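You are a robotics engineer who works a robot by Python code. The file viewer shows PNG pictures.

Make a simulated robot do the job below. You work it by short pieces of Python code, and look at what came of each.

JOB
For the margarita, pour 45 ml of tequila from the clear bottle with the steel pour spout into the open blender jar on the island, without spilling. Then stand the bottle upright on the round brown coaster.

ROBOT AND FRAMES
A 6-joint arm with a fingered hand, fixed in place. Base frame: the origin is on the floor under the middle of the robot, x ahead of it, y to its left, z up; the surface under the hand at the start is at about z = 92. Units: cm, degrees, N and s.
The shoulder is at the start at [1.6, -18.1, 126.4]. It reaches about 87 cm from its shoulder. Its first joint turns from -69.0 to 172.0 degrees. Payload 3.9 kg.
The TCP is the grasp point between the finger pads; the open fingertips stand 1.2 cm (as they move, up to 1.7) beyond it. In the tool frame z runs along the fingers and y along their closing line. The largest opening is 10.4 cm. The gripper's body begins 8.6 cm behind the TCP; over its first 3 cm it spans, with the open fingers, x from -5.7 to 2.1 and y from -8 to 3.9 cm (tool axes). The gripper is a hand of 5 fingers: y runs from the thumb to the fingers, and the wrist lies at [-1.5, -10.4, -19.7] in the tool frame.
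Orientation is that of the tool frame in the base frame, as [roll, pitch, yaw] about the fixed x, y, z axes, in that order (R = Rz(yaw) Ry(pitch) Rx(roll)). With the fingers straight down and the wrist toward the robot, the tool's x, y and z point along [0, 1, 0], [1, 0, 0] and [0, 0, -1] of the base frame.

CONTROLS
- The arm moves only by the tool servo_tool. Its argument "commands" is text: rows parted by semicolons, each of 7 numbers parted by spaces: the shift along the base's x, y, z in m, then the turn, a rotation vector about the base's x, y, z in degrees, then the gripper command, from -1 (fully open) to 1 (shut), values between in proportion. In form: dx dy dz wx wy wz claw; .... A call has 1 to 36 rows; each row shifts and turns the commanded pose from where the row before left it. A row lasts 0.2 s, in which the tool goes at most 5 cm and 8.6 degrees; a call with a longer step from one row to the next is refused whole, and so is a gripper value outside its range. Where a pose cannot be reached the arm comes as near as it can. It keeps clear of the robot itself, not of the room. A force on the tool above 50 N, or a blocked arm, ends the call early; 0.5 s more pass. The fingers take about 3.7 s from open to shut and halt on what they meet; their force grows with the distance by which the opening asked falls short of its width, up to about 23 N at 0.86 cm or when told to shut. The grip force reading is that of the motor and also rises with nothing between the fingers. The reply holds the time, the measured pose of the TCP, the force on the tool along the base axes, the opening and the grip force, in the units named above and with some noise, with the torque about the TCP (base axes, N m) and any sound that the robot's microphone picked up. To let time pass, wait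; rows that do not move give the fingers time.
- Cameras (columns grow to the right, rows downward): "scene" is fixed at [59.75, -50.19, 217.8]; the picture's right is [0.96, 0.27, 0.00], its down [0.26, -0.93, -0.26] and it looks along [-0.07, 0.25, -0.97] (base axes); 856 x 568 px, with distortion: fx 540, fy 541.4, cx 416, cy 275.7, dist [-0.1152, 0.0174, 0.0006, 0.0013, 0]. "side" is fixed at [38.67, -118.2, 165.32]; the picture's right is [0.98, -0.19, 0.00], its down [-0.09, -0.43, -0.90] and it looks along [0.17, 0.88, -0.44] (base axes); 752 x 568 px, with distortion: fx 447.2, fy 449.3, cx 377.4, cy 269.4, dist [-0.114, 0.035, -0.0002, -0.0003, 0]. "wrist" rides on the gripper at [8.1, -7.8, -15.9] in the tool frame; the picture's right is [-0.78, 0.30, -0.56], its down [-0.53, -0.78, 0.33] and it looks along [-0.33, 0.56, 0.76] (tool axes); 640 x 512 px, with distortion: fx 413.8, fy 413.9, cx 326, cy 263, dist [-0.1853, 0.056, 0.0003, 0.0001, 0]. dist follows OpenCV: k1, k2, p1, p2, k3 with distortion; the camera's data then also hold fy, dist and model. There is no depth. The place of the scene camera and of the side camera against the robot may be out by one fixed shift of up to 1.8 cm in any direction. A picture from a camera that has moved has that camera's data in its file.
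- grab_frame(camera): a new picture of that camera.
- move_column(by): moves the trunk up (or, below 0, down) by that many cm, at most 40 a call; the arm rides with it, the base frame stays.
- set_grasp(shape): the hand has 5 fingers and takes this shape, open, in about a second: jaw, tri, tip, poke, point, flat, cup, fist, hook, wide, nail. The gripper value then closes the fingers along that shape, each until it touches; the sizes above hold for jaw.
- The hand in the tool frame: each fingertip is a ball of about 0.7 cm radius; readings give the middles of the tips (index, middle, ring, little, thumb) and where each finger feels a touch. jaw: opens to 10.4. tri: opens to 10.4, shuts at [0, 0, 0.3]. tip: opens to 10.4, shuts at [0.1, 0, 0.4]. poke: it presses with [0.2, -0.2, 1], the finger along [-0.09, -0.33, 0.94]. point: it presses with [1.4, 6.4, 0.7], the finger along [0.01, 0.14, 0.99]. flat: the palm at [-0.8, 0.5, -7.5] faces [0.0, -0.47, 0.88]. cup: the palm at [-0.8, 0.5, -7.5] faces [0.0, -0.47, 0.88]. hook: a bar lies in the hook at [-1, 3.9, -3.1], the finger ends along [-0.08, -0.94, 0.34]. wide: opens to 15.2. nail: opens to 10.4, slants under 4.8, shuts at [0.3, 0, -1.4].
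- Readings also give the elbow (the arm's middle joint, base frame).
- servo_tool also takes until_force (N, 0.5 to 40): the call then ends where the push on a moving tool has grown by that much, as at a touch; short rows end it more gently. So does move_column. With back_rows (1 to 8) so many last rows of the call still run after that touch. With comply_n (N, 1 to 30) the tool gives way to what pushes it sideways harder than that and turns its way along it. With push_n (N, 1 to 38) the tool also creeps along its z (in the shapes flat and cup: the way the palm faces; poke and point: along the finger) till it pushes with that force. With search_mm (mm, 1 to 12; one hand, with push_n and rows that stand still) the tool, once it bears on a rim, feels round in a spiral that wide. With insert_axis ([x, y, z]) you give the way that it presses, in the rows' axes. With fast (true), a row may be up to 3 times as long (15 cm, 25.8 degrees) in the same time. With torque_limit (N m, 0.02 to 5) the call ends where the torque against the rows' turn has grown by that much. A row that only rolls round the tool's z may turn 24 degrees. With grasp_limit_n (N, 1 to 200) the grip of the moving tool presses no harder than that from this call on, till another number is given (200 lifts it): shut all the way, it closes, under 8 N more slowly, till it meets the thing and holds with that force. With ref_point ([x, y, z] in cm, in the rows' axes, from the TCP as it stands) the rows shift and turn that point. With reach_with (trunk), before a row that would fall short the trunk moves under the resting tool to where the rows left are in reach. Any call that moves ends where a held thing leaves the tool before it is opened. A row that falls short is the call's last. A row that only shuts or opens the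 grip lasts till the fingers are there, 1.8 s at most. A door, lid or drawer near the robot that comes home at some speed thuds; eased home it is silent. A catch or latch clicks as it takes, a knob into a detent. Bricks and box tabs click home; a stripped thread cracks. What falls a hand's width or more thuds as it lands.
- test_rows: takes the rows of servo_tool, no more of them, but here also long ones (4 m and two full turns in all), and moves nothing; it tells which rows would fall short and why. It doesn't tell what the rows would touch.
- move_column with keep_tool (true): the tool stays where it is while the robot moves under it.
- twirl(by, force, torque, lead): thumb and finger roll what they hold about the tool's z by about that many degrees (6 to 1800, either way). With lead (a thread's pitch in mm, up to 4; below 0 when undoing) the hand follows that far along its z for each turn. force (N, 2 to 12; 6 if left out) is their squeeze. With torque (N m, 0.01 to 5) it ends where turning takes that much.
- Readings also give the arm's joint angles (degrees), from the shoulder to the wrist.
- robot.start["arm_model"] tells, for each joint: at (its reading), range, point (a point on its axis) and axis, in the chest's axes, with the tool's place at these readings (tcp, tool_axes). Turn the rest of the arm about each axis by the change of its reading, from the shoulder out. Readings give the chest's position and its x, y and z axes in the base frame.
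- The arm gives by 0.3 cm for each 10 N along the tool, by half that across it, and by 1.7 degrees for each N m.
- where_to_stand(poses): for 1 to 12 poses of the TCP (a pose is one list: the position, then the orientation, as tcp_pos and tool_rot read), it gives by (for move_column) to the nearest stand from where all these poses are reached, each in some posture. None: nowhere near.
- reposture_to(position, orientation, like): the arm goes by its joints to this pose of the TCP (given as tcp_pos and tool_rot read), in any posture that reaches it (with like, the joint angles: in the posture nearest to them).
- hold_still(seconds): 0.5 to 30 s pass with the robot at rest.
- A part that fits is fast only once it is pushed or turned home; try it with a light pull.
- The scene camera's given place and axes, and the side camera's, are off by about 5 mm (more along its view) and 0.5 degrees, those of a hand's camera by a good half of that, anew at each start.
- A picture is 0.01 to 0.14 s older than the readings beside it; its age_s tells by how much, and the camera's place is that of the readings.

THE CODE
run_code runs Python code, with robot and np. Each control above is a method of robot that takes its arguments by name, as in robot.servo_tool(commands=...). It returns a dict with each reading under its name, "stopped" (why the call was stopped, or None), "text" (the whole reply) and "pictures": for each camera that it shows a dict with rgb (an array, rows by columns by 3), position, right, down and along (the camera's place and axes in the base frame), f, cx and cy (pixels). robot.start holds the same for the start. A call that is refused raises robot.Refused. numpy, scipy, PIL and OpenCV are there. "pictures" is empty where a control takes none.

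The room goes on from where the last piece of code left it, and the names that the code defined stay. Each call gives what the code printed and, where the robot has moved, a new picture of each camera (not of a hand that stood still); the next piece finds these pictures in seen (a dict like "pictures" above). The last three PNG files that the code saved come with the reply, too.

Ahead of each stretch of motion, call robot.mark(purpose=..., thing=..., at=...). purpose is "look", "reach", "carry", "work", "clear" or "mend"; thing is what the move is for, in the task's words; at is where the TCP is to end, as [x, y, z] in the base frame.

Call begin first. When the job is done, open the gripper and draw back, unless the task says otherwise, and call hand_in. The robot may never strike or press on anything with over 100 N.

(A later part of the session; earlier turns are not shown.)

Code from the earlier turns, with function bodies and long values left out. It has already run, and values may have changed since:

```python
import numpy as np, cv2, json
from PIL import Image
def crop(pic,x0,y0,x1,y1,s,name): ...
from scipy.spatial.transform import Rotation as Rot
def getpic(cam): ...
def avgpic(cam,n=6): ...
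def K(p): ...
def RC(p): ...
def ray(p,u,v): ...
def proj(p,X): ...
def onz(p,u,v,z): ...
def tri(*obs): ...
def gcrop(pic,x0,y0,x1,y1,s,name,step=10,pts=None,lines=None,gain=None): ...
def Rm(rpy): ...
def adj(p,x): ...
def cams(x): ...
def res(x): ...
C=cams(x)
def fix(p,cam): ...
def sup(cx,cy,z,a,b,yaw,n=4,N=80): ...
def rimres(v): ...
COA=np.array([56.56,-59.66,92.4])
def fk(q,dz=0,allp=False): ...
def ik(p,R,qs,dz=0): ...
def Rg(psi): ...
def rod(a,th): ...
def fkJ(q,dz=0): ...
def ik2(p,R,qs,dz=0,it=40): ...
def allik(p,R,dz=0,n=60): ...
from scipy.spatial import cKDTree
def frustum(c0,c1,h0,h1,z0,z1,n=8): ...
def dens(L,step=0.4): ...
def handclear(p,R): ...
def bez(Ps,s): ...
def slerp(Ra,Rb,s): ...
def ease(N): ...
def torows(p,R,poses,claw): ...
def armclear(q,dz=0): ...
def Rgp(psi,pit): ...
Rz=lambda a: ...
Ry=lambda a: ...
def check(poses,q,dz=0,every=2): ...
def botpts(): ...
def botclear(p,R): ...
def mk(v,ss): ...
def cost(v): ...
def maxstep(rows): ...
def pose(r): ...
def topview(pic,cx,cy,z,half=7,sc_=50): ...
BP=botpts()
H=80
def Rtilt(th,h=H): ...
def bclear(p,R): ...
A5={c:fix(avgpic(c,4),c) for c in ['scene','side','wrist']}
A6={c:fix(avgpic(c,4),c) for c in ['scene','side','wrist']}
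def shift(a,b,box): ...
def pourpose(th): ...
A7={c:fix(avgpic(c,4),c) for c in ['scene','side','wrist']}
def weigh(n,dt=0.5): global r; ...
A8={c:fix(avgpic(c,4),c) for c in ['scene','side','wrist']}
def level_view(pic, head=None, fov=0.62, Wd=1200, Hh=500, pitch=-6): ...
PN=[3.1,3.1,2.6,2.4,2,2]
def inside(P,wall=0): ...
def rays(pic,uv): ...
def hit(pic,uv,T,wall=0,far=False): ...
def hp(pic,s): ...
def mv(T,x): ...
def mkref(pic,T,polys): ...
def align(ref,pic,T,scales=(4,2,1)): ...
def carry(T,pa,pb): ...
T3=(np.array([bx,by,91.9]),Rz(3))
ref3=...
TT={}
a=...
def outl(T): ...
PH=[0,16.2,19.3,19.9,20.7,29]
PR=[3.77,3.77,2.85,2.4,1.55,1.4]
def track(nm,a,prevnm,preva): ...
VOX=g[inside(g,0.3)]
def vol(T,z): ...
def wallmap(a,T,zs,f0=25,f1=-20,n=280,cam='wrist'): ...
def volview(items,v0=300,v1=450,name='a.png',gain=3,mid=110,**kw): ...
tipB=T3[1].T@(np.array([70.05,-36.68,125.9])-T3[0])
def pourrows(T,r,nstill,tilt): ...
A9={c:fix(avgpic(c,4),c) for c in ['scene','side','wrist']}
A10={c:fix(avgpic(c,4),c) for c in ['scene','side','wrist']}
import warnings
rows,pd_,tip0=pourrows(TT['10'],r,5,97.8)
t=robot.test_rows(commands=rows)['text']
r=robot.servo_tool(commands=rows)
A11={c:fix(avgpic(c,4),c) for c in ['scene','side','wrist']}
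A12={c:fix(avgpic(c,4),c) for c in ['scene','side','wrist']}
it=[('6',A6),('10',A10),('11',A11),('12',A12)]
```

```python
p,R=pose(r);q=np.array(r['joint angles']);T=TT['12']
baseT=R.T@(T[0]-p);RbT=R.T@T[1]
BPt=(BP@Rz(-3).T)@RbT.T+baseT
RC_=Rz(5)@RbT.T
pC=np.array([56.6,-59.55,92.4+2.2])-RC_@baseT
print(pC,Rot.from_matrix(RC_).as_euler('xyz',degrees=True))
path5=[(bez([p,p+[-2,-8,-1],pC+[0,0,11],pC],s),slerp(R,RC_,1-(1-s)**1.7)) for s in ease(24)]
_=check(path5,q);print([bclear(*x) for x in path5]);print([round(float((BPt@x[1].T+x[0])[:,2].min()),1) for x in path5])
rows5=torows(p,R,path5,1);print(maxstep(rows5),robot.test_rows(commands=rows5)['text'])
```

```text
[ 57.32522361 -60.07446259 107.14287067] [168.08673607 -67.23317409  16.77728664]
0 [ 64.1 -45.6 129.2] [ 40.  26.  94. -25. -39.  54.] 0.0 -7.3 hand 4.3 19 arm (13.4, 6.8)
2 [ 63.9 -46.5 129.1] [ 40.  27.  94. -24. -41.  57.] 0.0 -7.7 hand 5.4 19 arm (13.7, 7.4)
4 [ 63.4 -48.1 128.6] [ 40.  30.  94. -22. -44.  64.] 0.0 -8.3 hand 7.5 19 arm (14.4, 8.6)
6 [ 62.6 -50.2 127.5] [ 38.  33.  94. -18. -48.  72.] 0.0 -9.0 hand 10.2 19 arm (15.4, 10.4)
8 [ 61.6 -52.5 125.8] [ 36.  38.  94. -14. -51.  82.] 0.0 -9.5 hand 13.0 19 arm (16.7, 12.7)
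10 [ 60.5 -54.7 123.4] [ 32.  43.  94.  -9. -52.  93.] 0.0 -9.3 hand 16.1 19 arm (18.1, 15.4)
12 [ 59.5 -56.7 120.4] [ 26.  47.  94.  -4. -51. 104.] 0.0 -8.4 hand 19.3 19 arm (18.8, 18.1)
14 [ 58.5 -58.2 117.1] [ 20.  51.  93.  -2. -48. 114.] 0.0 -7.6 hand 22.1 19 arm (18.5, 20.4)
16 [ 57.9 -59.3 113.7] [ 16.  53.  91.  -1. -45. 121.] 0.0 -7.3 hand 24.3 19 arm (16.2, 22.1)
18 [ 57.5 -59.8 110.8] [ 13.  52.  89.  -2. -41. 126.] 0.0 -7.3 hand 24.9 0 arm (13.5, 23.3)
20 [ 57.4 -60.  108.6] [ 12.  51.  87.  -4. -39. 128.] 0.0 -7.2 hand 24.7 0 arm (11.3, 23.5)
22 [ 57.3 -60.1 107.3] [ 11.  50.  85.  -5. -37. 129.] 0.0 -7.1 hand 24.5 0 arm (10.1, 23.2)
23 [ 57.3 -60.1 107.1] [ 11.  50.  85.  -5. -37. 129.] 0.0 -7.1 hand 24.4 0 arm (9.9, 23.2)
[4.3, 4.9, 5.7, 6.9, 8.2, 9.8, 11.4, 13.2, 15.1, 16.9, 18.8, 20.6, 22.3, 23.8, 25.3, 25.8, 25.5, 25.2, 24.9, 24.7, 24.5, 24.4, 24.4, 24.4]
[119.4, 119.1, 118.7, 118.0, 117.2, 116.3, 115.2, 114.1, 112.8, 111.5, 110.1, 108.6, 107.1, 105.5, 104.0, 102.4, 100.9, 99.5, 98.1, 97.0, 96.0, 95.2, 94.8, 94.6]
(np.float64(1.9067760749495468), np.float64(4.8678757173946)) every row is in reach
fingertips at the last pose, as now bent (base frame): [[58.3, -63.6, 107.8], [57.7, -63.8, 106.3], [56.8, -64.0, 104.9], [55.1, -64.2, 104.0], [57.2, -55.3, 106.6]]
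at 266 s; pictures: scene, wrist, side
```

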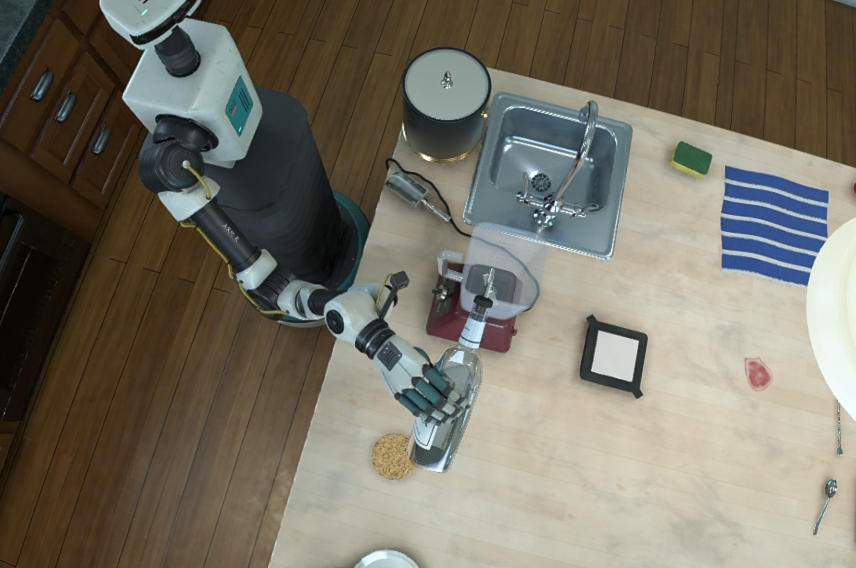

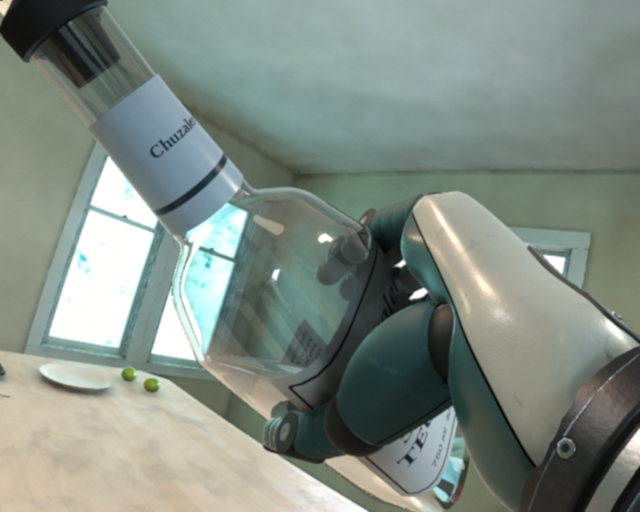

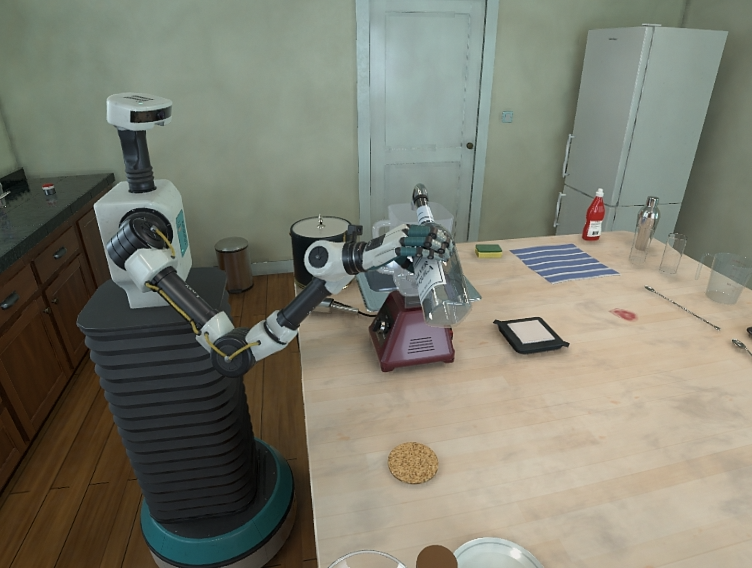

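```python
robot.mark(purpose='carry',thing='tequila bottle to the round brown coaster',at=[float(x) for x in (pC-[0,0,2.2]).round(1)])
r=robot.servo_tool(commands=rows5);print(r['text'])
A13={c:fix(avgpic(c,4),c) for c in ['scene','side','wrist']}
track('13',A13,'12',A12)
T,cc=align(ref3,A13['wrist'],TT['13']);print(cc,T[0],T[1][:,2],TT['13'][0],TT['13'][1][:,2]);TT['13']=T
L=outl(T)+[sup(*COA,5,5,0,2)]
gcrop(A13['side'],360,280,470,500,5,'a.png',lines=L,pts=[T[0]+T[1]@tipB])
gcrop(A13['scene'],350,410,450,510,10,'b.png',lines=L,pts=[T[0]+T[1]@tipB])
gcrop(A13['side'],380,240,460,320,10,'c.png',step=0)
```

```text
time: 271.5
tcp_pos: [57.33, -60.08, 107.23]
tool_rot: [167.4, -66.8, 17.4]
ft_force: [-0.1, -0.5, -7.6]
moment: [-0.03, -0.09, 0.05]
opening: 7.19
grip_force: 22.8
shape: jaw
fingertips: [[0.54, 3.99, 0.33], [-1.11, 3.92, 0.42], [-2.84, 3.94, 0.11], [-4.24, 3.78, -1.15], [0.09, -4.56, 0.34]]
touch: [[0.6, 3.51, 0.35], [-1.08, 3.45, 0.43], [-2.62, 3.43, 0.1], -, [0.0, -4.02, -0.1]]
joint angles: [10.4, 50.1, 0.0, 87.1, -6.1, -38.9, 129.6]
elbow: [7.95, -43.3, 105.91]
joints allow a turn about the tool's z of: [120.0, -20.0]
trunk travel left (down, up): [-36.7, 9.0]
chest position: [-2.22, -0.62, 126.28]
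chest axes: [[0.9997, 0.0001, -0.0243], [0.0, 1.0, 0.005], [0.0243, -0.005, 0.9997]]
13 0.957 cap [ 57.07 -59.39 122.89] tilt 1.59 slip rot [ 4.3 -6.2  4.3] slip [ 0.18  0.37 -0.27]
0.889 [ 56.53044406 -59.94882911  94.49915977] [0.01909494 0.01955372 0.99962645] [ 56.54198449 -59.97158351  94.50191864] [0.0184922  0.02065217 0.99961569]
at 271 s; pictures: scene, wrist, side, a.png, b.png, c.png
```

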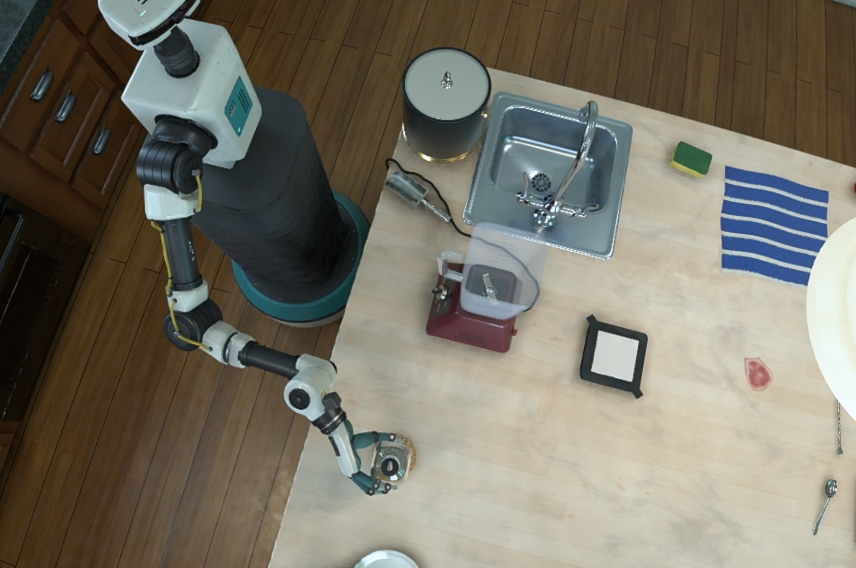

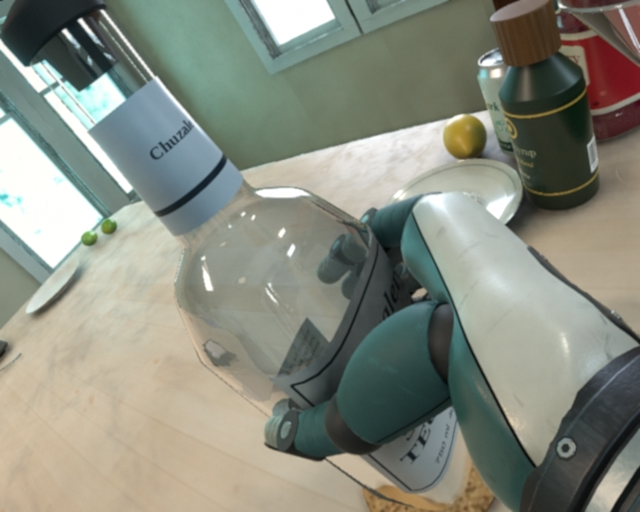

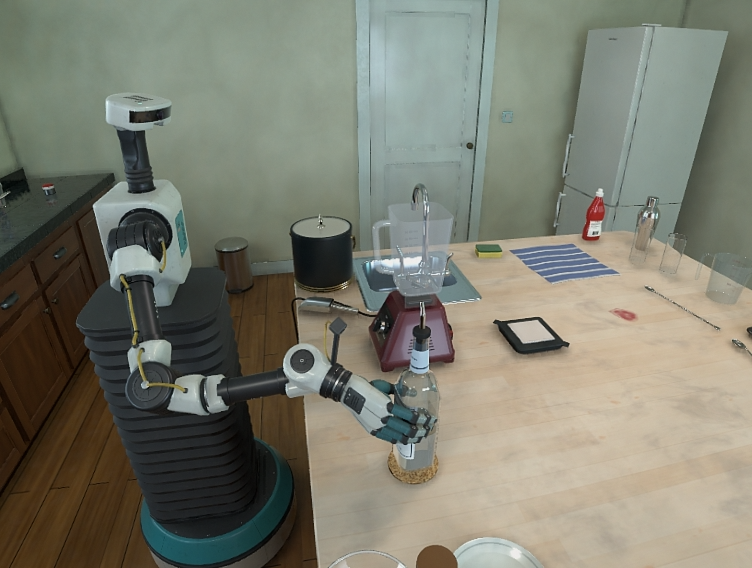

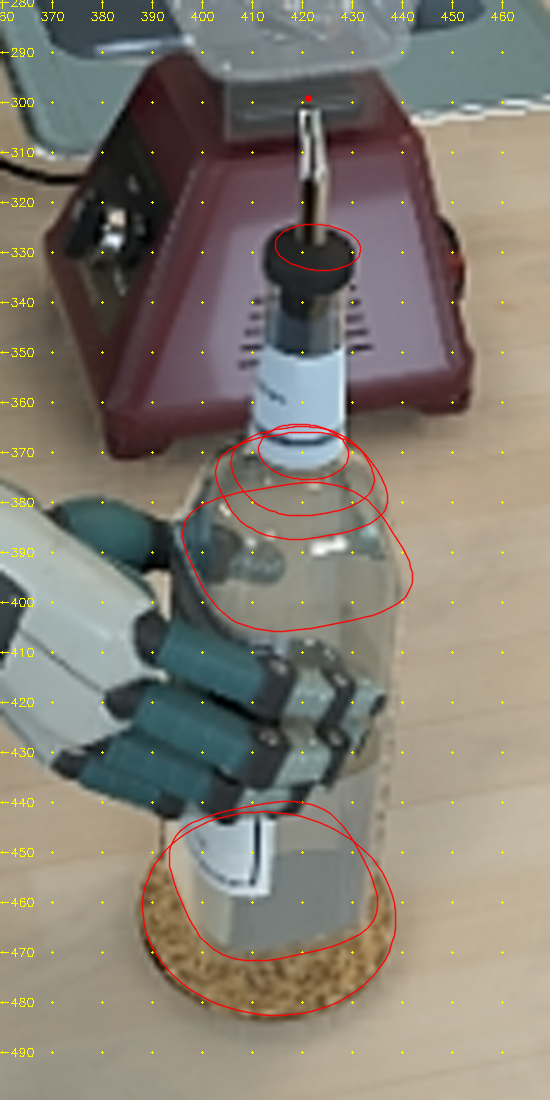

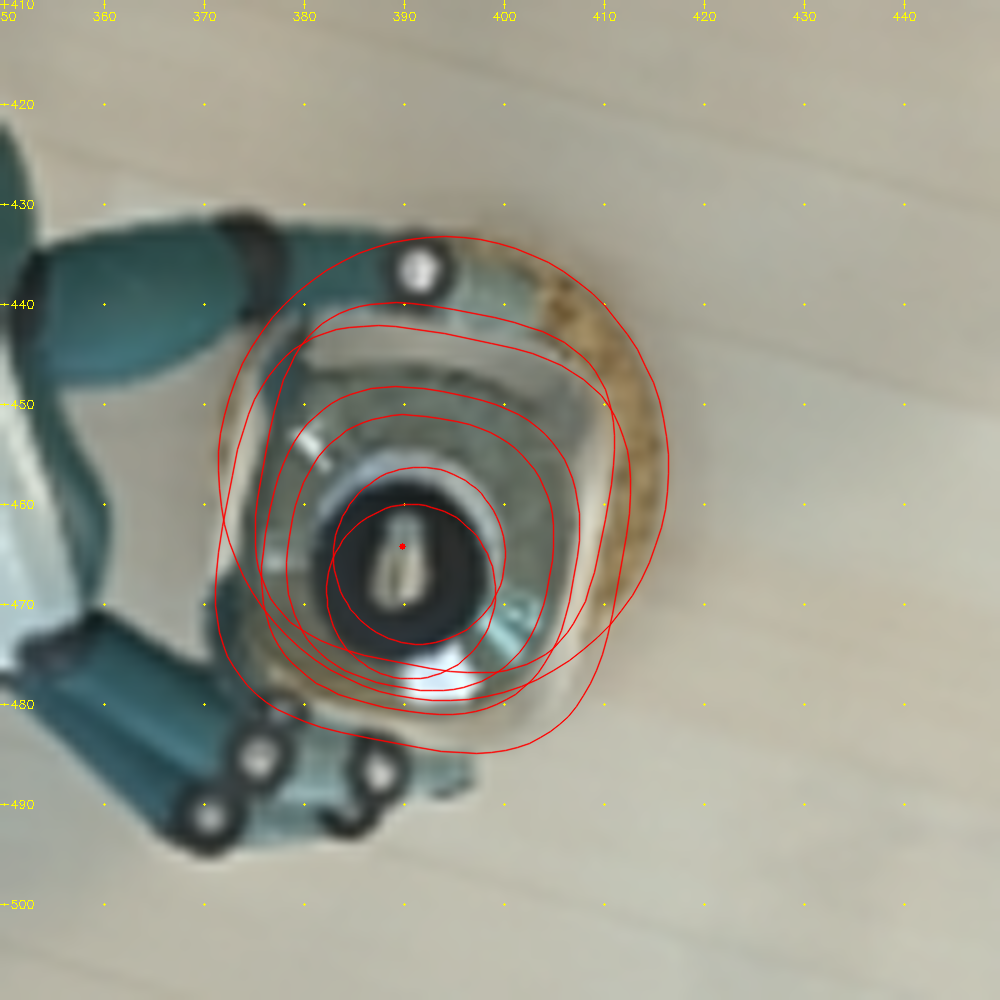

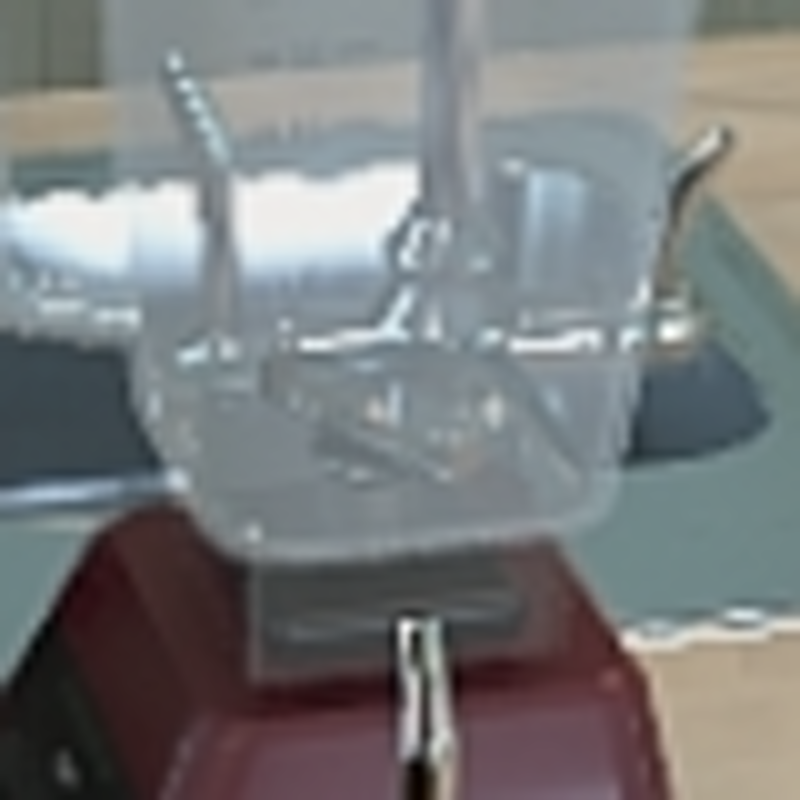

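```python
p,R=pose(r);T=TT['13'];bT=R.T@(T[0]-p)
Rn=Rot.from_rotvec(np.cross(T[1][:,2],[0,0,1])).as_matrix()@R
b1=np.array([56.65,-59.75,92.9])
path=[]
for s in (0.2,0.5,0.8,1.0):
    Rr=slerp(R,Rn,s);path.append((T[0]*(1-s)+b1*s-Rr@bT,Rr))
for k in range(1,9): path.append((path[3][0]-[0,0,0.17*k],Rn))
r=robot.servo_tool(commands=torows(p,R,path,1),until_force=5);print(r['text'])
r=robot.hold_still(seconds=0.5);print(r['mean force'],r['moment'])
A14={c:fix(avgpic(c,3),c) for c in ['wrist']}
track('14',A14,'13',A13);print(TT['14'][0],TT['14'][1][:,2])
```

```text
time: 274.0
tcp_pos: [57.23, -60.03, 105.01]
tool_rot: [170.2, -68.3, 14.8]
ft_force: [0.5, 1.5, -4.1]
moment: [-0.07, -0.01, -0.04]
opening: 7.24
grip_force: 23.2
shape: jaw
fingertips: [[0.63, 4.04, 0.36], [-1.07, 3.96, 0.4], [-2.84, 3.94, 0.11], [-4.24, 3.78, -1.15], [0.18, -4.58, 0.29]]
touch: [[0.61, 3.46, 0.42], [-1.07, 3.55, 0.45], [-2.68, 3.37, 0.04], -, [-0.06, -4.1, -0.08]]
joint angles: [9.6, 48.3, 0.0, 84.4, -9.0, -35.3, 133.2]
elbow: [7.73, -42.77, 105.1]
joints allow a turn about the tool's z of: [120.0, -10.0]
trunk travel left (down, up): [-36.7, 9.0]
chest position: [-2.25, -0.57, 126.28]
chest axes: [[0.9997, 0.0002, -0.024], [-0.0001, 1.0, 0.0046], [0.024, -0.0046, 0.9997]]
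stopped in row 10: the force on the tool changed by as much as was asked; the commanded pose now lies on the row's line, as far along as the tool got
[-0.05, 0.5, -5.3] [0.03, -0.03, 0.0]
14 0.959 cap [ 56.6  -59.81 120.84] tilt 0.29 slip rot [ 4.2 -6.1  4.3] slip [ 0.19  0.36 -0.23]
[ 56.66474706 -59.68475591  92.43975676] [-0.00224385 -0.00448623  0.99998742]
at 275 s; pictures: scene, wrist, side
```

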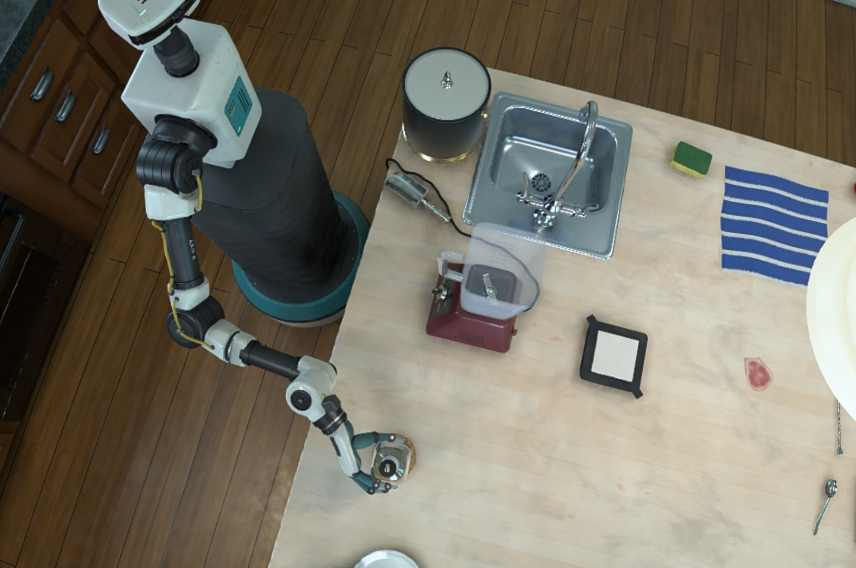

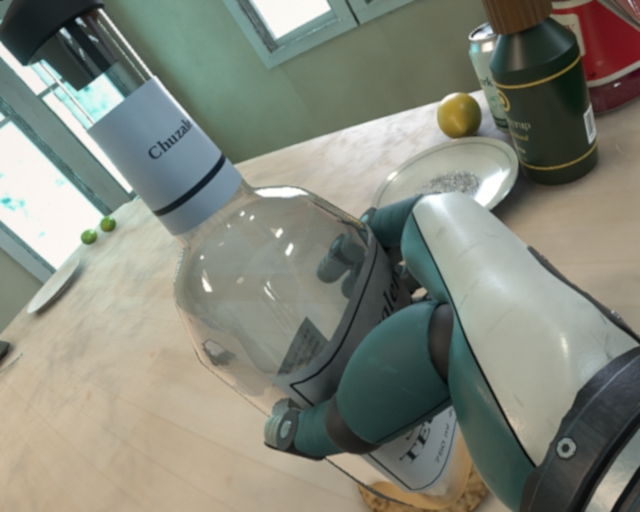

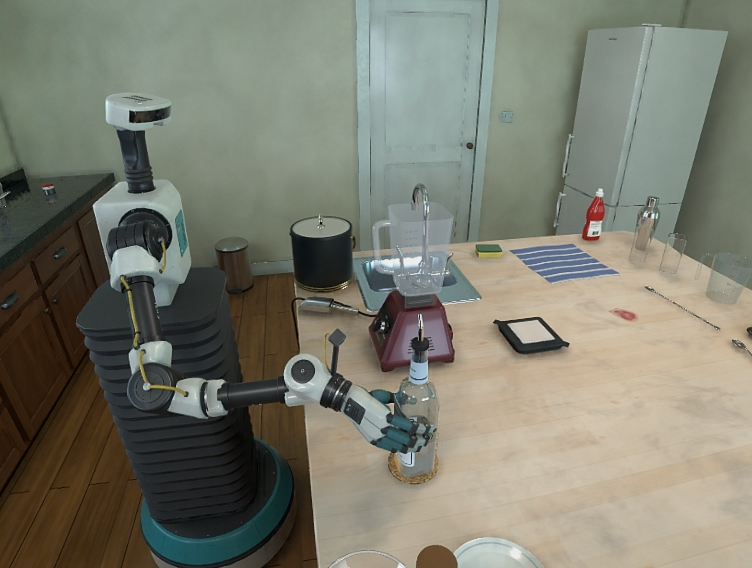

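```python
p,R=pose(r);q=np.array(r['joint angles'])
fw=R[:,2]*[1,1,0];fw/=np.linalg.norm(fw);lf=np.cross([0,0,1],fw);print(fw)
pR=p-fw*13+[0,1,7]
path6=[(bez([p,p-fw*9+lf*.6+[0,0,1.5],pR],s),R) for s in ease(12)]
_=check(path6,q,every=3)
rows6=torows(p,R,path6,-1);t=robot.test_rows(commands=rows6)['text'];print(t);assert t.startswith('every')
robot.mark(purpose='clear',thing='tequila bottle on the round brown coaster',at=[float(x) for x in pR.round(1)])
r=robot.servo_tool(commands='0 0 -0.001 0 0 0 1; 0 0 0 0 0 0 -1');print(r['text'])
if r['opening']<10.0:
    r=robot.servo_tool(commands='0 0 0 0 0 0 -1');print(r['text'])
assert r['opening']>10.0
r=robot.servo_tool(commands=rows6);print(r['text'])
A15={c:fix(avgpic(c,8),c) for c in ['scene','side','wrist']}
gcrop(A15['side'],375,300,460,495,6,'a.png')
gcrop(A15['scene'],350,410,450,510,8,'b.png',lines=[sup(*COA,5,5,0,2)])
a=C['scene']['rgb'].astype(float);b=A15['scene']['rgb'].astype(float);b*=np.median(a/(b+1),axis=(0,1))
Image.fromarray(np.clip(128+(b-a)*3,0,255).astype(np.uint8)).save('c.png')
```

```text
[ 0.99719804  0.07480692 -0.        ]
0 [ 56.9 -60.  105.1] [  9.  49.  83.  -9. -34. 134.] 0.0 -6.7 hand 24.0 0 arm (7.5, 23.2)
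3 [ 52.9 -60.  106.1] [ -7.  63.  91. -13. -35. 157.] 0.0 -4.1 hand 25.1 0 arm (8.6, 28.8)
6 [ 48.  -60.  108.5] [-17.  70.  99. -19. -33. 172.] 8.45 0.1 hand 27.5 0 arm (10.1, 28.5)
9 [ 44.9 -60.  111.2] [-17.  69. 105. -21. -32. 172.] 16.55 0.0 hand 29.7 0 arm (10.7, 26.7)
11 [ 44.3 -60.  112. ] [-17.  69. 107. -21. -31. 172.] 18.66 0.0 hand 30.2 0 arm (10.9, 26.3)
would fall short: row 5, 6, 7, 8, 9, 10, 11 (row 5: joint 6 at its end (1 is at the shoulder); short by 0.7 cm and 0.0 degrees; no clear posture reaches the last pose from here; it does with the tool turned by [-11.0, -3.0, -28.0] degrees about the base axes; with reach_with the robot looks for a place from which the rows are in reach)
fingertips at the last pose, as now bent (base frame): [[45.3, -63.9, 112.6], [44.7, -64.0, 111.1], [43.8, -64.1, 109.6], [42.1, -64.2, 108.7], [44.1, -55.4, 111.6]]
Traceback (most recent call last):
  File "code39", line 7, in <module>
    rows6=torows(p,R,path6,-1);t=robot.test_rows(commands=rows6)['text'];print(t);assert t.startswith('every')
                                                                                         ~~~~~~~~~~~~^^^^^^^^^
AssertionError
at 275 s; pictures: scene, wrist, side
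```

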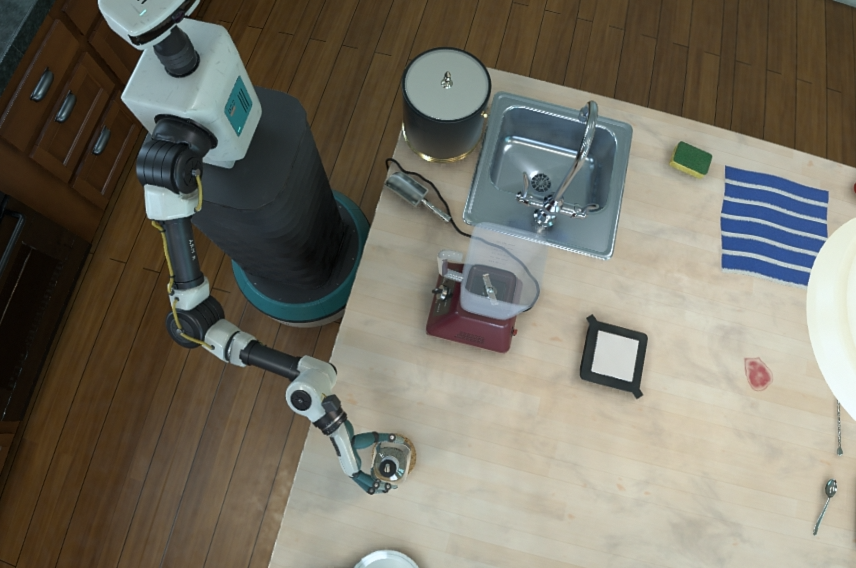

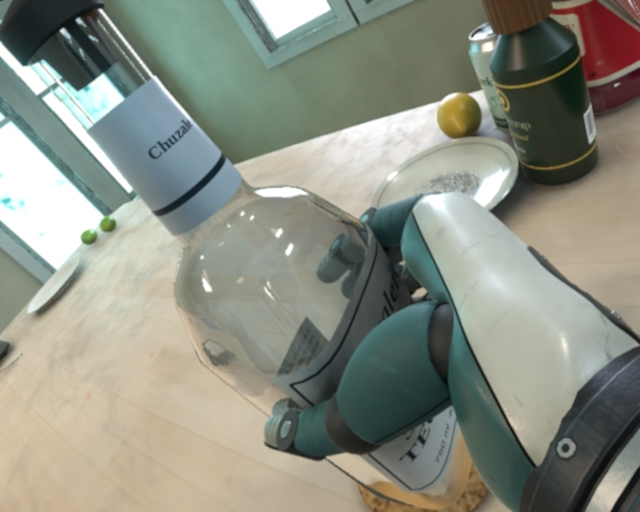

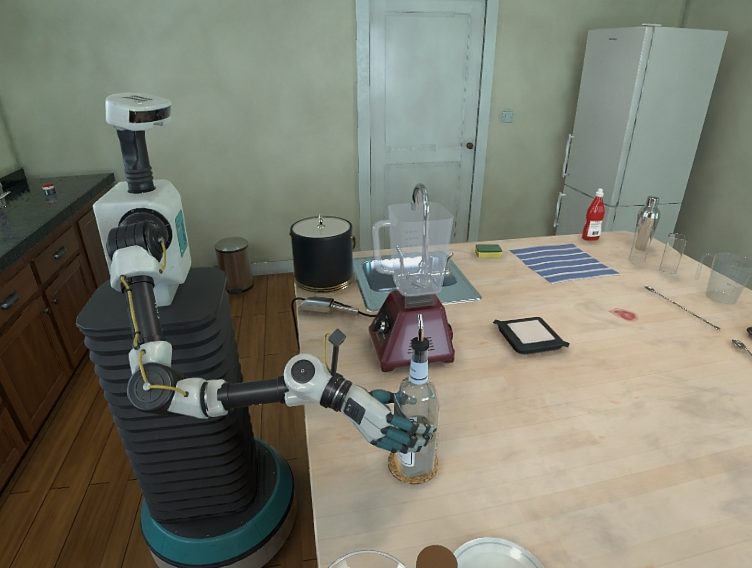

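```python
T=TT['14']
surf=np.vstack([sup(0,0,h,np.interp(h,PH,PR),np.interp(h,PH,PR),0,np.interp(h,PH,PN),300) for h in np.arange(0,29.1,.25)]+[sup(0,0.5,h,.8,.8,0,2,12) for h in np.arange(29,34.5,.5)])
BotT=cKDTree(surf@T[1].T+T[0])
print('now',botclear(p,R))
best=[]
for a in (5,7,9):
 for yaw in (-20,-30):
  for pw in (1,1.5):
   for e in ([-12,6,8],[-12,9,8],[-11,8,12]):
    for l in (0.3,1):
      pe=p+e;ps=[(bez([p,p-fw*a+lf*l+[0,0,2],pe],s),Rz(yaw*s**pw)@R) for s in ease(14)]
      qq=q.copy();sv=[];j7=[];er=0
      for x in ps: qq,ee,s_=ik2(*x,qq);sv.append(s_);j7.append(qq[6]);er=max(er,ee)
      cl=[botclear(*x) for x in ps]
      if er<.01 and max(sv)<-4: best.append((round(min(cl[3:]),2),a,yaw,pw,e,l,round(max(sv),1),round(max(j7)),np.round(cl,1).tolist()))
best.sort(key=lambda b:-b[0])
for b in best[:8]:print(b)
```

```text
now 0.06535879625100915
(np.float64(1.52), 9, -30, 1, [-12, 9, 8], 0.3, np.float64(-4.1), 156, [0.1, 0.3, 0.8, 1.5, 1.8, 2.5, 3.5, 4.7, 6.0, 7.2, 8.3, 9.1, 9.7, 10.0])
(np.float64(1.32), 7, -30, 1, [-12, 9, 8], 0.3, np.float64(-5.2), 151, [0.1, 0.3, 0.7, 1.3, 1.4, 1.8, 2.6, 3.8, 5.2, 6.6, 7.9, 8.9, 9.7, 10.0])
(np.float64(1.3), 9, -30, 1, [-12, 9, 8], 1, np.float64(-4.2), 156, [0.1, 0.4, 1.0, 1.3, 1.6, 2.3, 3.4, 4.6, 6.0, 7.2, 8.3, 9.1, 9.7, 10.0])
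(np.float64(1.27), 7, -30, 1, [-12, 6, 8], 1, np.float64(-4.6), 152, [0.1, 0.3, 0.8, 1.3, 1.4, 1.9, 2.8, 4.0, 5.4, 6.8, 8.0, 8.9, 9.6, 9.8])
(np.float64(1.27), 7, -30, 1, [-11, 8, 12], 0.3, np.float64(-4.8), 150, [0.1, 0.3, 0.6, 1.3, 1.4, 1.8, 2.7, 4.0, 5.4, 6.8, 8.1, 9.2, 9.9, 10.2])
(np.float64(1.22), 7, -30, 1, [-12, 6, 8], 0.3, np.float64(-4.5), 153, [0.1, 0.3, 0.6, 1.2, 1.6, 2.1, 3.0, 4.1, 5.5, 6.8, 8.0, 8.9, 9.6, 9.8])
(np.float64(1.16), 7, -30, 1, [-11, 8, 12], 1, np.float64(-4.9), 149, [0.1, 0.3, 0.8, 1.2, 1.2, 1.5, 2.5, 3.9, 5.4, 6.8, 8.1, 9.2, 10.0, 10.2])
(np.float64(1.12), 7, -30, 1, [-12, 9, 8], 1, np.float64(-5.3), 150, [0.1, 0.4, 0.8, 1.1, 1.1, 1.5, 2.4, 3.7, 5.2, 6.6, 7.9, 8.9, 9.7, 10.0])
at 275 s; pictures: none, as the robot has not moved
```

```python
pR=p+[-12,9,8]
path6=[(bez([p,p-fw*8+lf*.3+[0,0,2],pR],s),Rz(-30*s)@R) for s in ease(16)]
rows6=torows(p,R,path6,-1);t=robot.test_rows(commands=rows6)['text'];print(t);assert t.startswith('every')
robot.mark(purpose='clear',thing='tequila bottle on the round brown coaster',at=[float(x) for x in pR.round(1)])
r=robot.servo_tool(commands='0 0 -0.001 0 0 0 1; 0 0 0 0 0 0 -1');print(r['text'])
if r['opening']<10.0:
    r=robot.servo_tool(commands='0 0 0 0 0 0 -1');print(r['text'])
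assert r['opening']>10.0
r=robot.servo_tool(commands=rows6);print(r['text'])
A15={c:fix(avgpic(c,8),c) for c in ['scene','side','wrist']}
gcrop(A15['side'],375,300,460,495,6,'a.png')
gcrop(A15['scene'],350,410,450,510,8,'b.png',lines=[sup(*COA,5,5,0,2)])
a=C['scene']['rgb'].astype(float);b=A15['scene']['rgb'].astype(float);b*=np.median(a/(b+1),axis=(0,1))
Image.fromarray(np.clip(128+(b-a)*3,0,255).astype(np.uint8)).save('c.png')
```

```text
every row is in reach
fingertips at the last pose, as now bent (base frame): [[44.2, -54.8, 113.6], [43.6, -54.7, 112.0], [42.7, -54.3, 110.6], [41.2, -53.6, 109.7], [47.4, -46.9, 112.5]]
time: 277.0
tcp_pos: [57.31, -59.93, 104.88]
tool_rot: [170.4, -68.2, 14.6]
ft_force: [0.3, -0.1, 0.4]
moment: [0.02, -0.01, 0.01]
opening: 9.5
grip_force: 0.2
shape: jaw
fingertips: [[0.58, 6.04, 0.2], [-1.2, 5.93, 0.41], [-2.8, 5.93, 0.03], [-4.3, 5.68, -1.91], [-0.01, -5.87, 0.11]]
joint angles: [9.9, 47.9, 0.0, 83.7, -9.1, -34.8, 132.9]
elbow: [8.05, -42.6, 104.96]
joints allow a turn about the tool's z of: [130.0, -10.0]
trunk travel left (down, up): [-36.7, 9.0]
chest position: [-2.36, -0.51, 126.36]
chest axes: [[0.9997, 0.0001, -0.0235], [0.0, 1.0, 0.004], [0.0235, -0.004, 0.9997]]
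time: 277.4
tcp_pos: [57.26, -59.92, 104.91]
tool_rot: [170.1, -68.3, 14.8]
ft_force: [-0.2, 0.2, -0.1]
mean force: [-0.39, 0.05, 0.14]
moment: [0.02, 0.0, 0.02]
opening: 9.76
grip_force: 0.1
shape: jaw
fingertips: [[0.58, 5.9, 0.37], [-1.2, 5.93, 0.41], [-2.8, 5.93, 0.03], [-4.3, 5.68, -1.91], [-0.01, -5.87, 0.11]]
joint angles: [9.8, 47.9, 0.0, 83.9, -9.2, -34.9, 133.0]
elbow: [7.82, -42.69, 104.89]
joints allow a turn about the tool's z of: [130.0, -10.0]
trunk travel left (down, up): [-36.7, 9.0]
chest position: [-2.38, -0.52, 126.36]
chest axes: [[0.9997, 0.0001, -0.0233], [0.0, 1.0, 0.004], [0.0233, -0.004, 0.9997]]
Traceback (most recent call last):
  File "code41", line 9, in <module>
    assert r['opening']>10.0
           ^^^^^^^^^^^^^^^^^
AssertionError
at 278 s; pictures: scene, wrist, side
```

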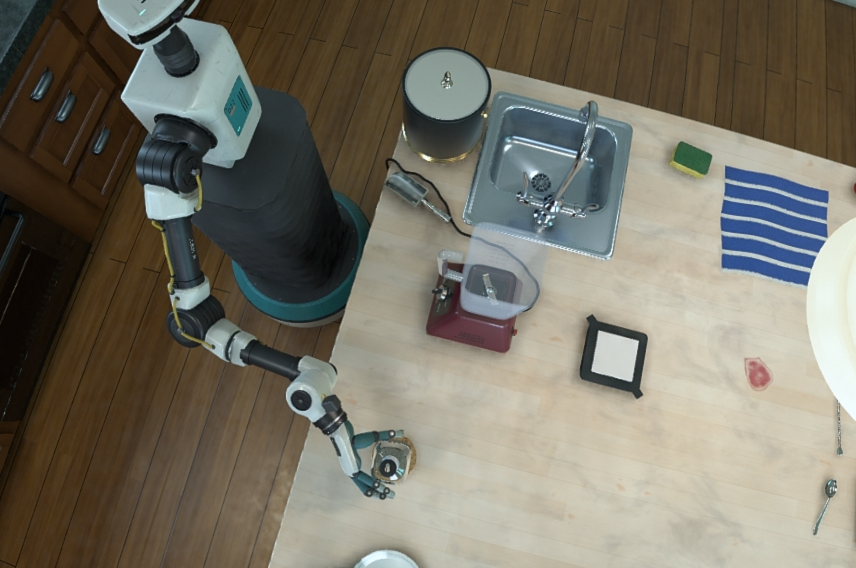

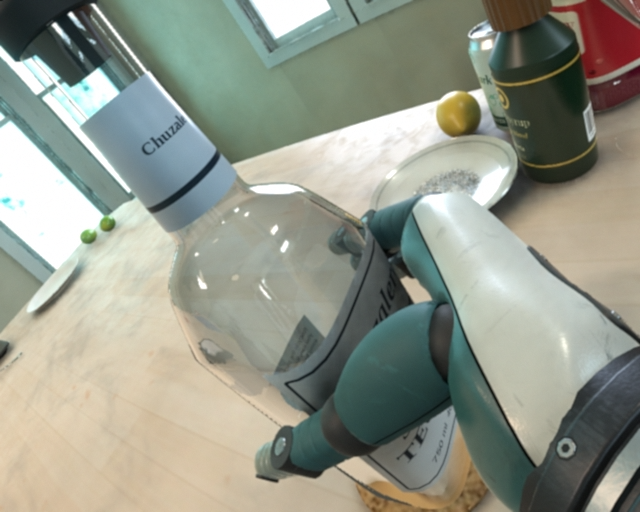

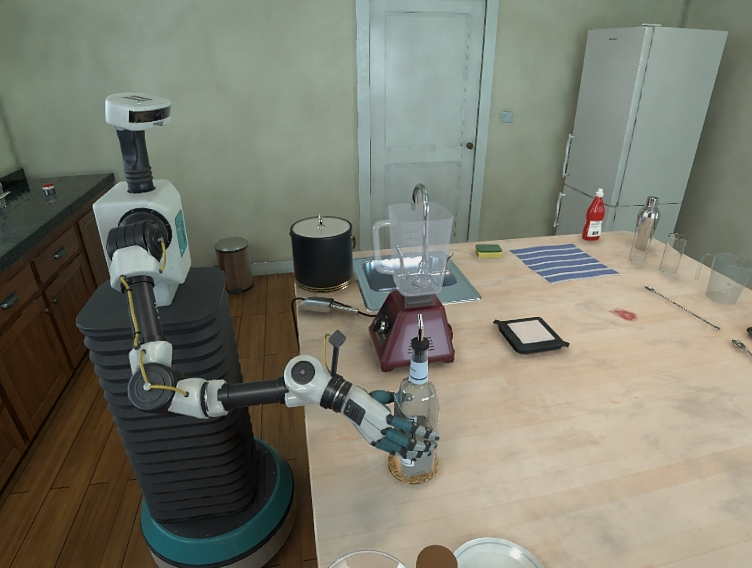

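```python
r=robot.servo_tool(commands=rows6);print(r['text'])
A15={c:fix(avgpic(c,8),c) for c in ['scene','side','wrist']}
gcrop(A15['side'],375,300,460,495,6,'a.png')
gcrop(A15['scene'],350,410,450,510,8,'b.png',lines=[sup(*COA,5,5,0,2)])
a=C['scene']['rgb'].astype(float);b=A15['scene']['rgb'].astype(float);b*=np.median(a/(b+1),axis=(0,1))
Image.fromarray(np.clip(128+(b-a)*3,0,255).astype(np.uint8)).save('c.png')
```

```text
time: 283.0
tcp_pos: [45.12, -51.11, 112.8]
tool_rot: [170.0, -68.4, -15.1]
ft_force: [-0.2, -0.3, 0.1]
moment: [0.0, 0.0, 0.0]
opening: 9.75
grip_force: 0.1
shape: jaw
fingertips: [[0.58, 5.9, 0.37], [-1.2, 5.93, 0.41], [-2.8, 5.93, 0.03], [-4.3, 5.68, -1.91], [-0.01, -5.87, 0.11]]
joint angles: [8.7, 35.2, 0.0, 118.2, -32.6, -90.8, 133.1]
elbow: [8.03, -37.31, 99.79]
joints allow a turn about the tool's z of: [50.0, -50.0]
trunk travel left (down, up): [-36.7, 9.0]
chest position: [-2.34, -0.37, 126.36]
chest axes: [[0.9997, 0.0, -0.0232], [0.0, 1.0, 0.0031], [0.0232, -0.0031, 0.9997]]
at 288 s; pictures: scene, wrist, side, a.png, b.png, c.png
```

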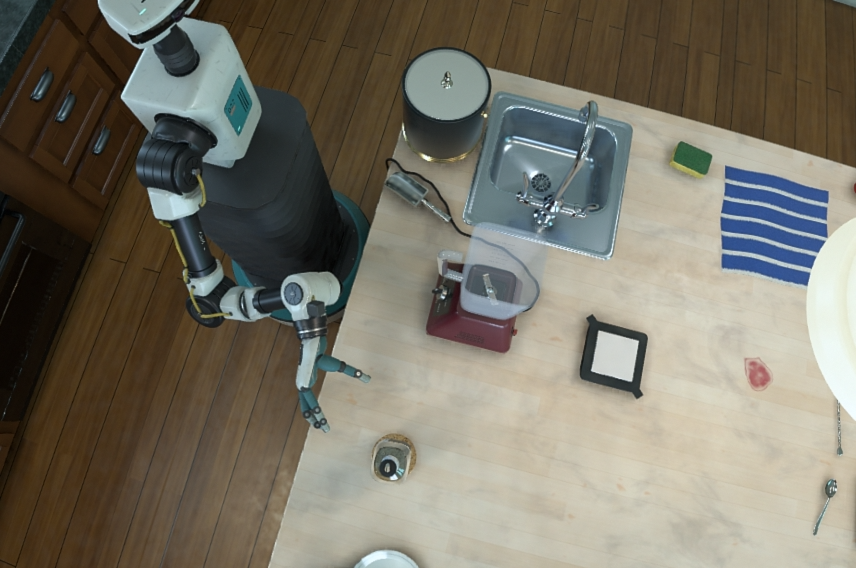

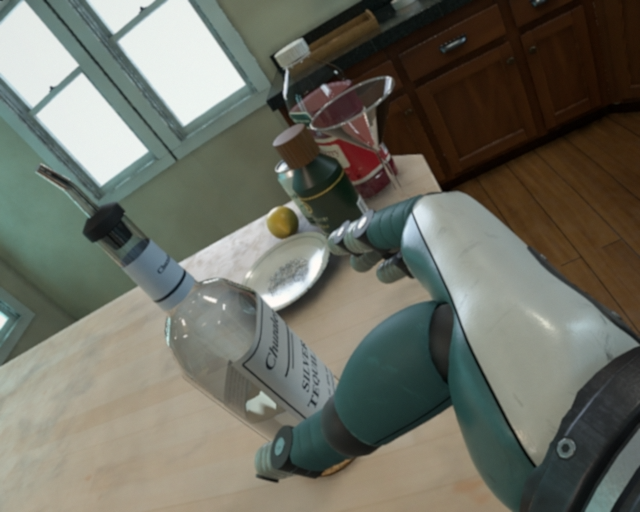

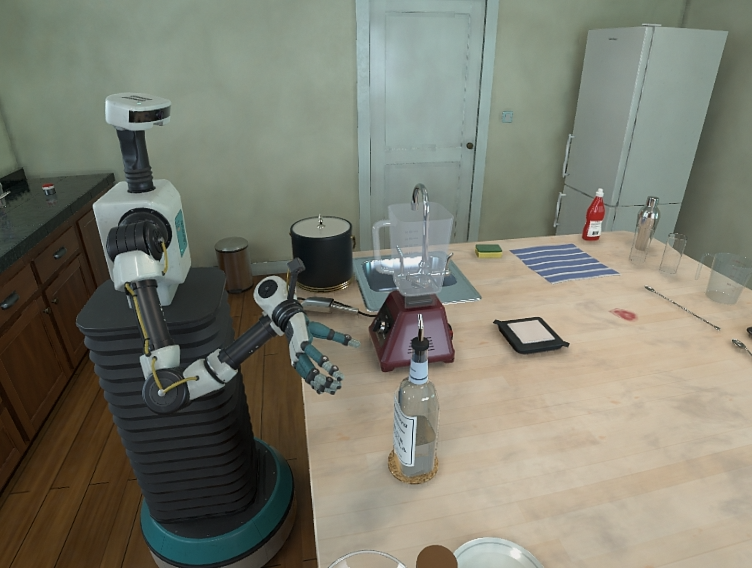

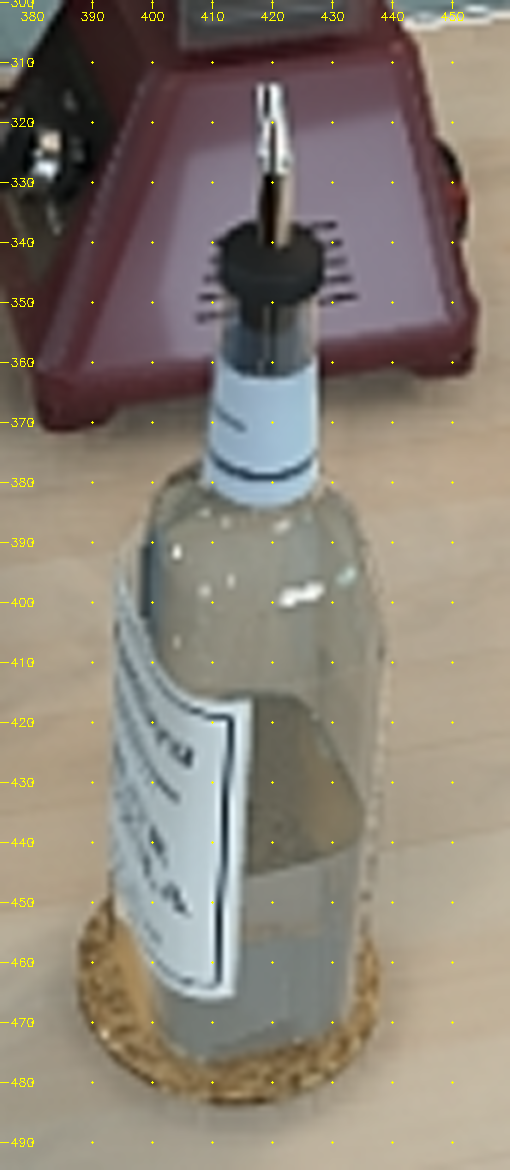

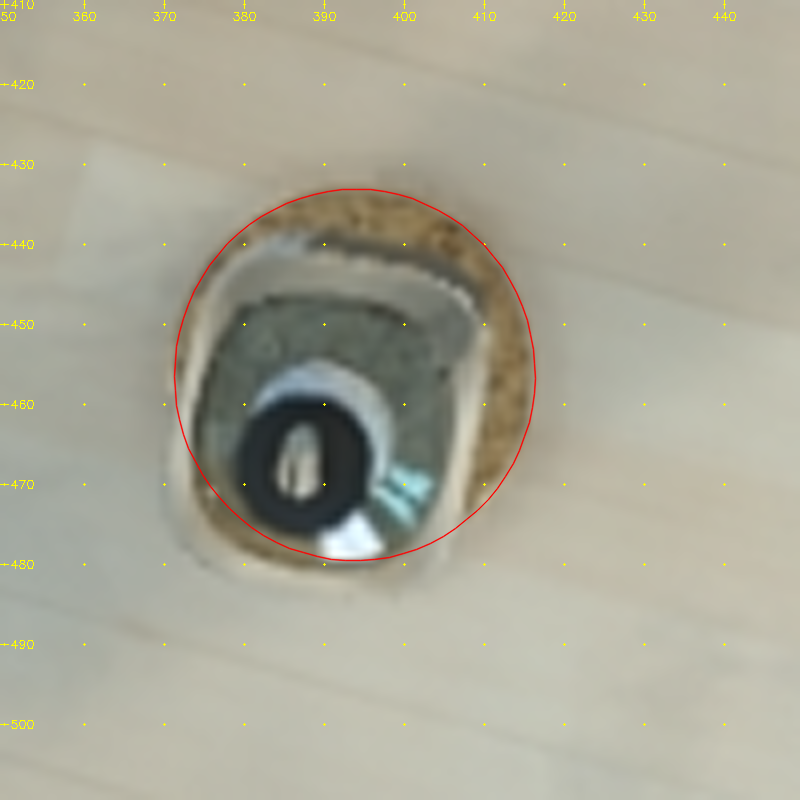

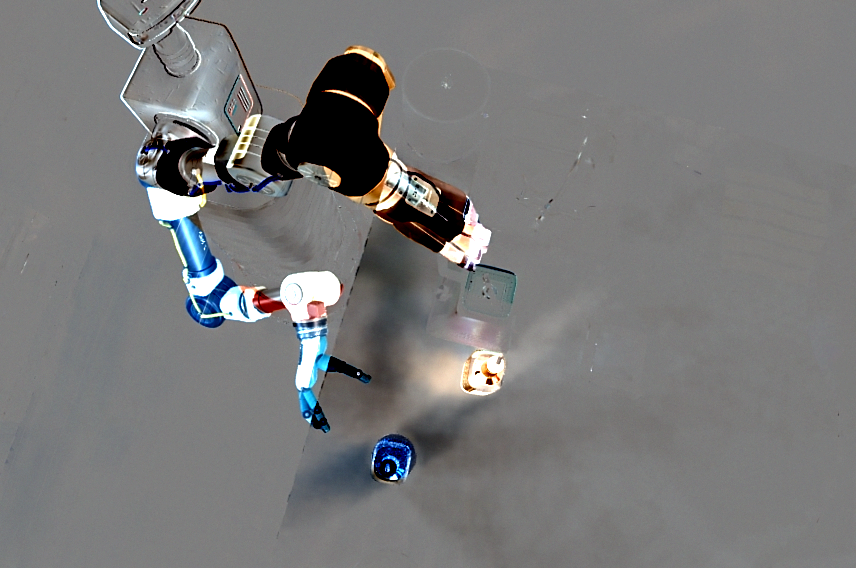

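```python
Ts=(np.array([56.5,-59.65,92.4]),Rz(5))
def unwrap(pic,T):
    ph=np.radians(np.linspace(-125,-50,300));hs=np.arange(18,1,-0.02);rr=3.77/(abs(np.cos(ph))**3.1+abs(np.sin(ph))**3.1)**(1/3.1)
    Pw=np.stack(np.broadcast_arrays((rr*np.cos(ph))[None],(rr*np.sin(ph))[None],hs[:,None]),-1)@T[1].T+T[0]
    uv=proj(pic,Pw.reshape(-1,3)).reshape(len(hs),-1,2).astype(np.float32)
    im=cv2.remap(pic['rgb'],uv[...,0],uv[...,1],cv2.INTER_CUBIC).astype(float);im=np.clip((im-130)*2.2+128,0,255).astype(np.uint8).copy()
    for h in range(2,18):
        y=int((18-h)*50);cv2.putText(im,str(h),(0,y+4),0,0.4,(255,0,0),1)
        for x in (100,150,200,250):cv2.line(im,(x,y),(x+4,y),(255,0,0),1)
    return im
h=robot.hold_still(seconds=3);print(h['time'],h['mean force'])
A16={c:fix(avgpic(c,6),c) for c in ['side','wrist']}
Image.fromarray(np.hstack([unwrap(C['side'],(np.array([70.3,-37.7,91.9]),Rz(3))),unwrap(A16['side'],Ts)])).save('a.png')
print([shift(A15['wrist'],getpic('wrist'),(25,155,135,250)) for i in range(5)])
```

```text
293.2 [-0.16, 0.17, -0.06]
[(0, 0, 1.0), (0, 0, 1.0), (0, 0, 1.0), (0, 0, 1.0), (0, 0, 1.0)]
at 297 s; pictures: scene, wrist, side, a.png
```

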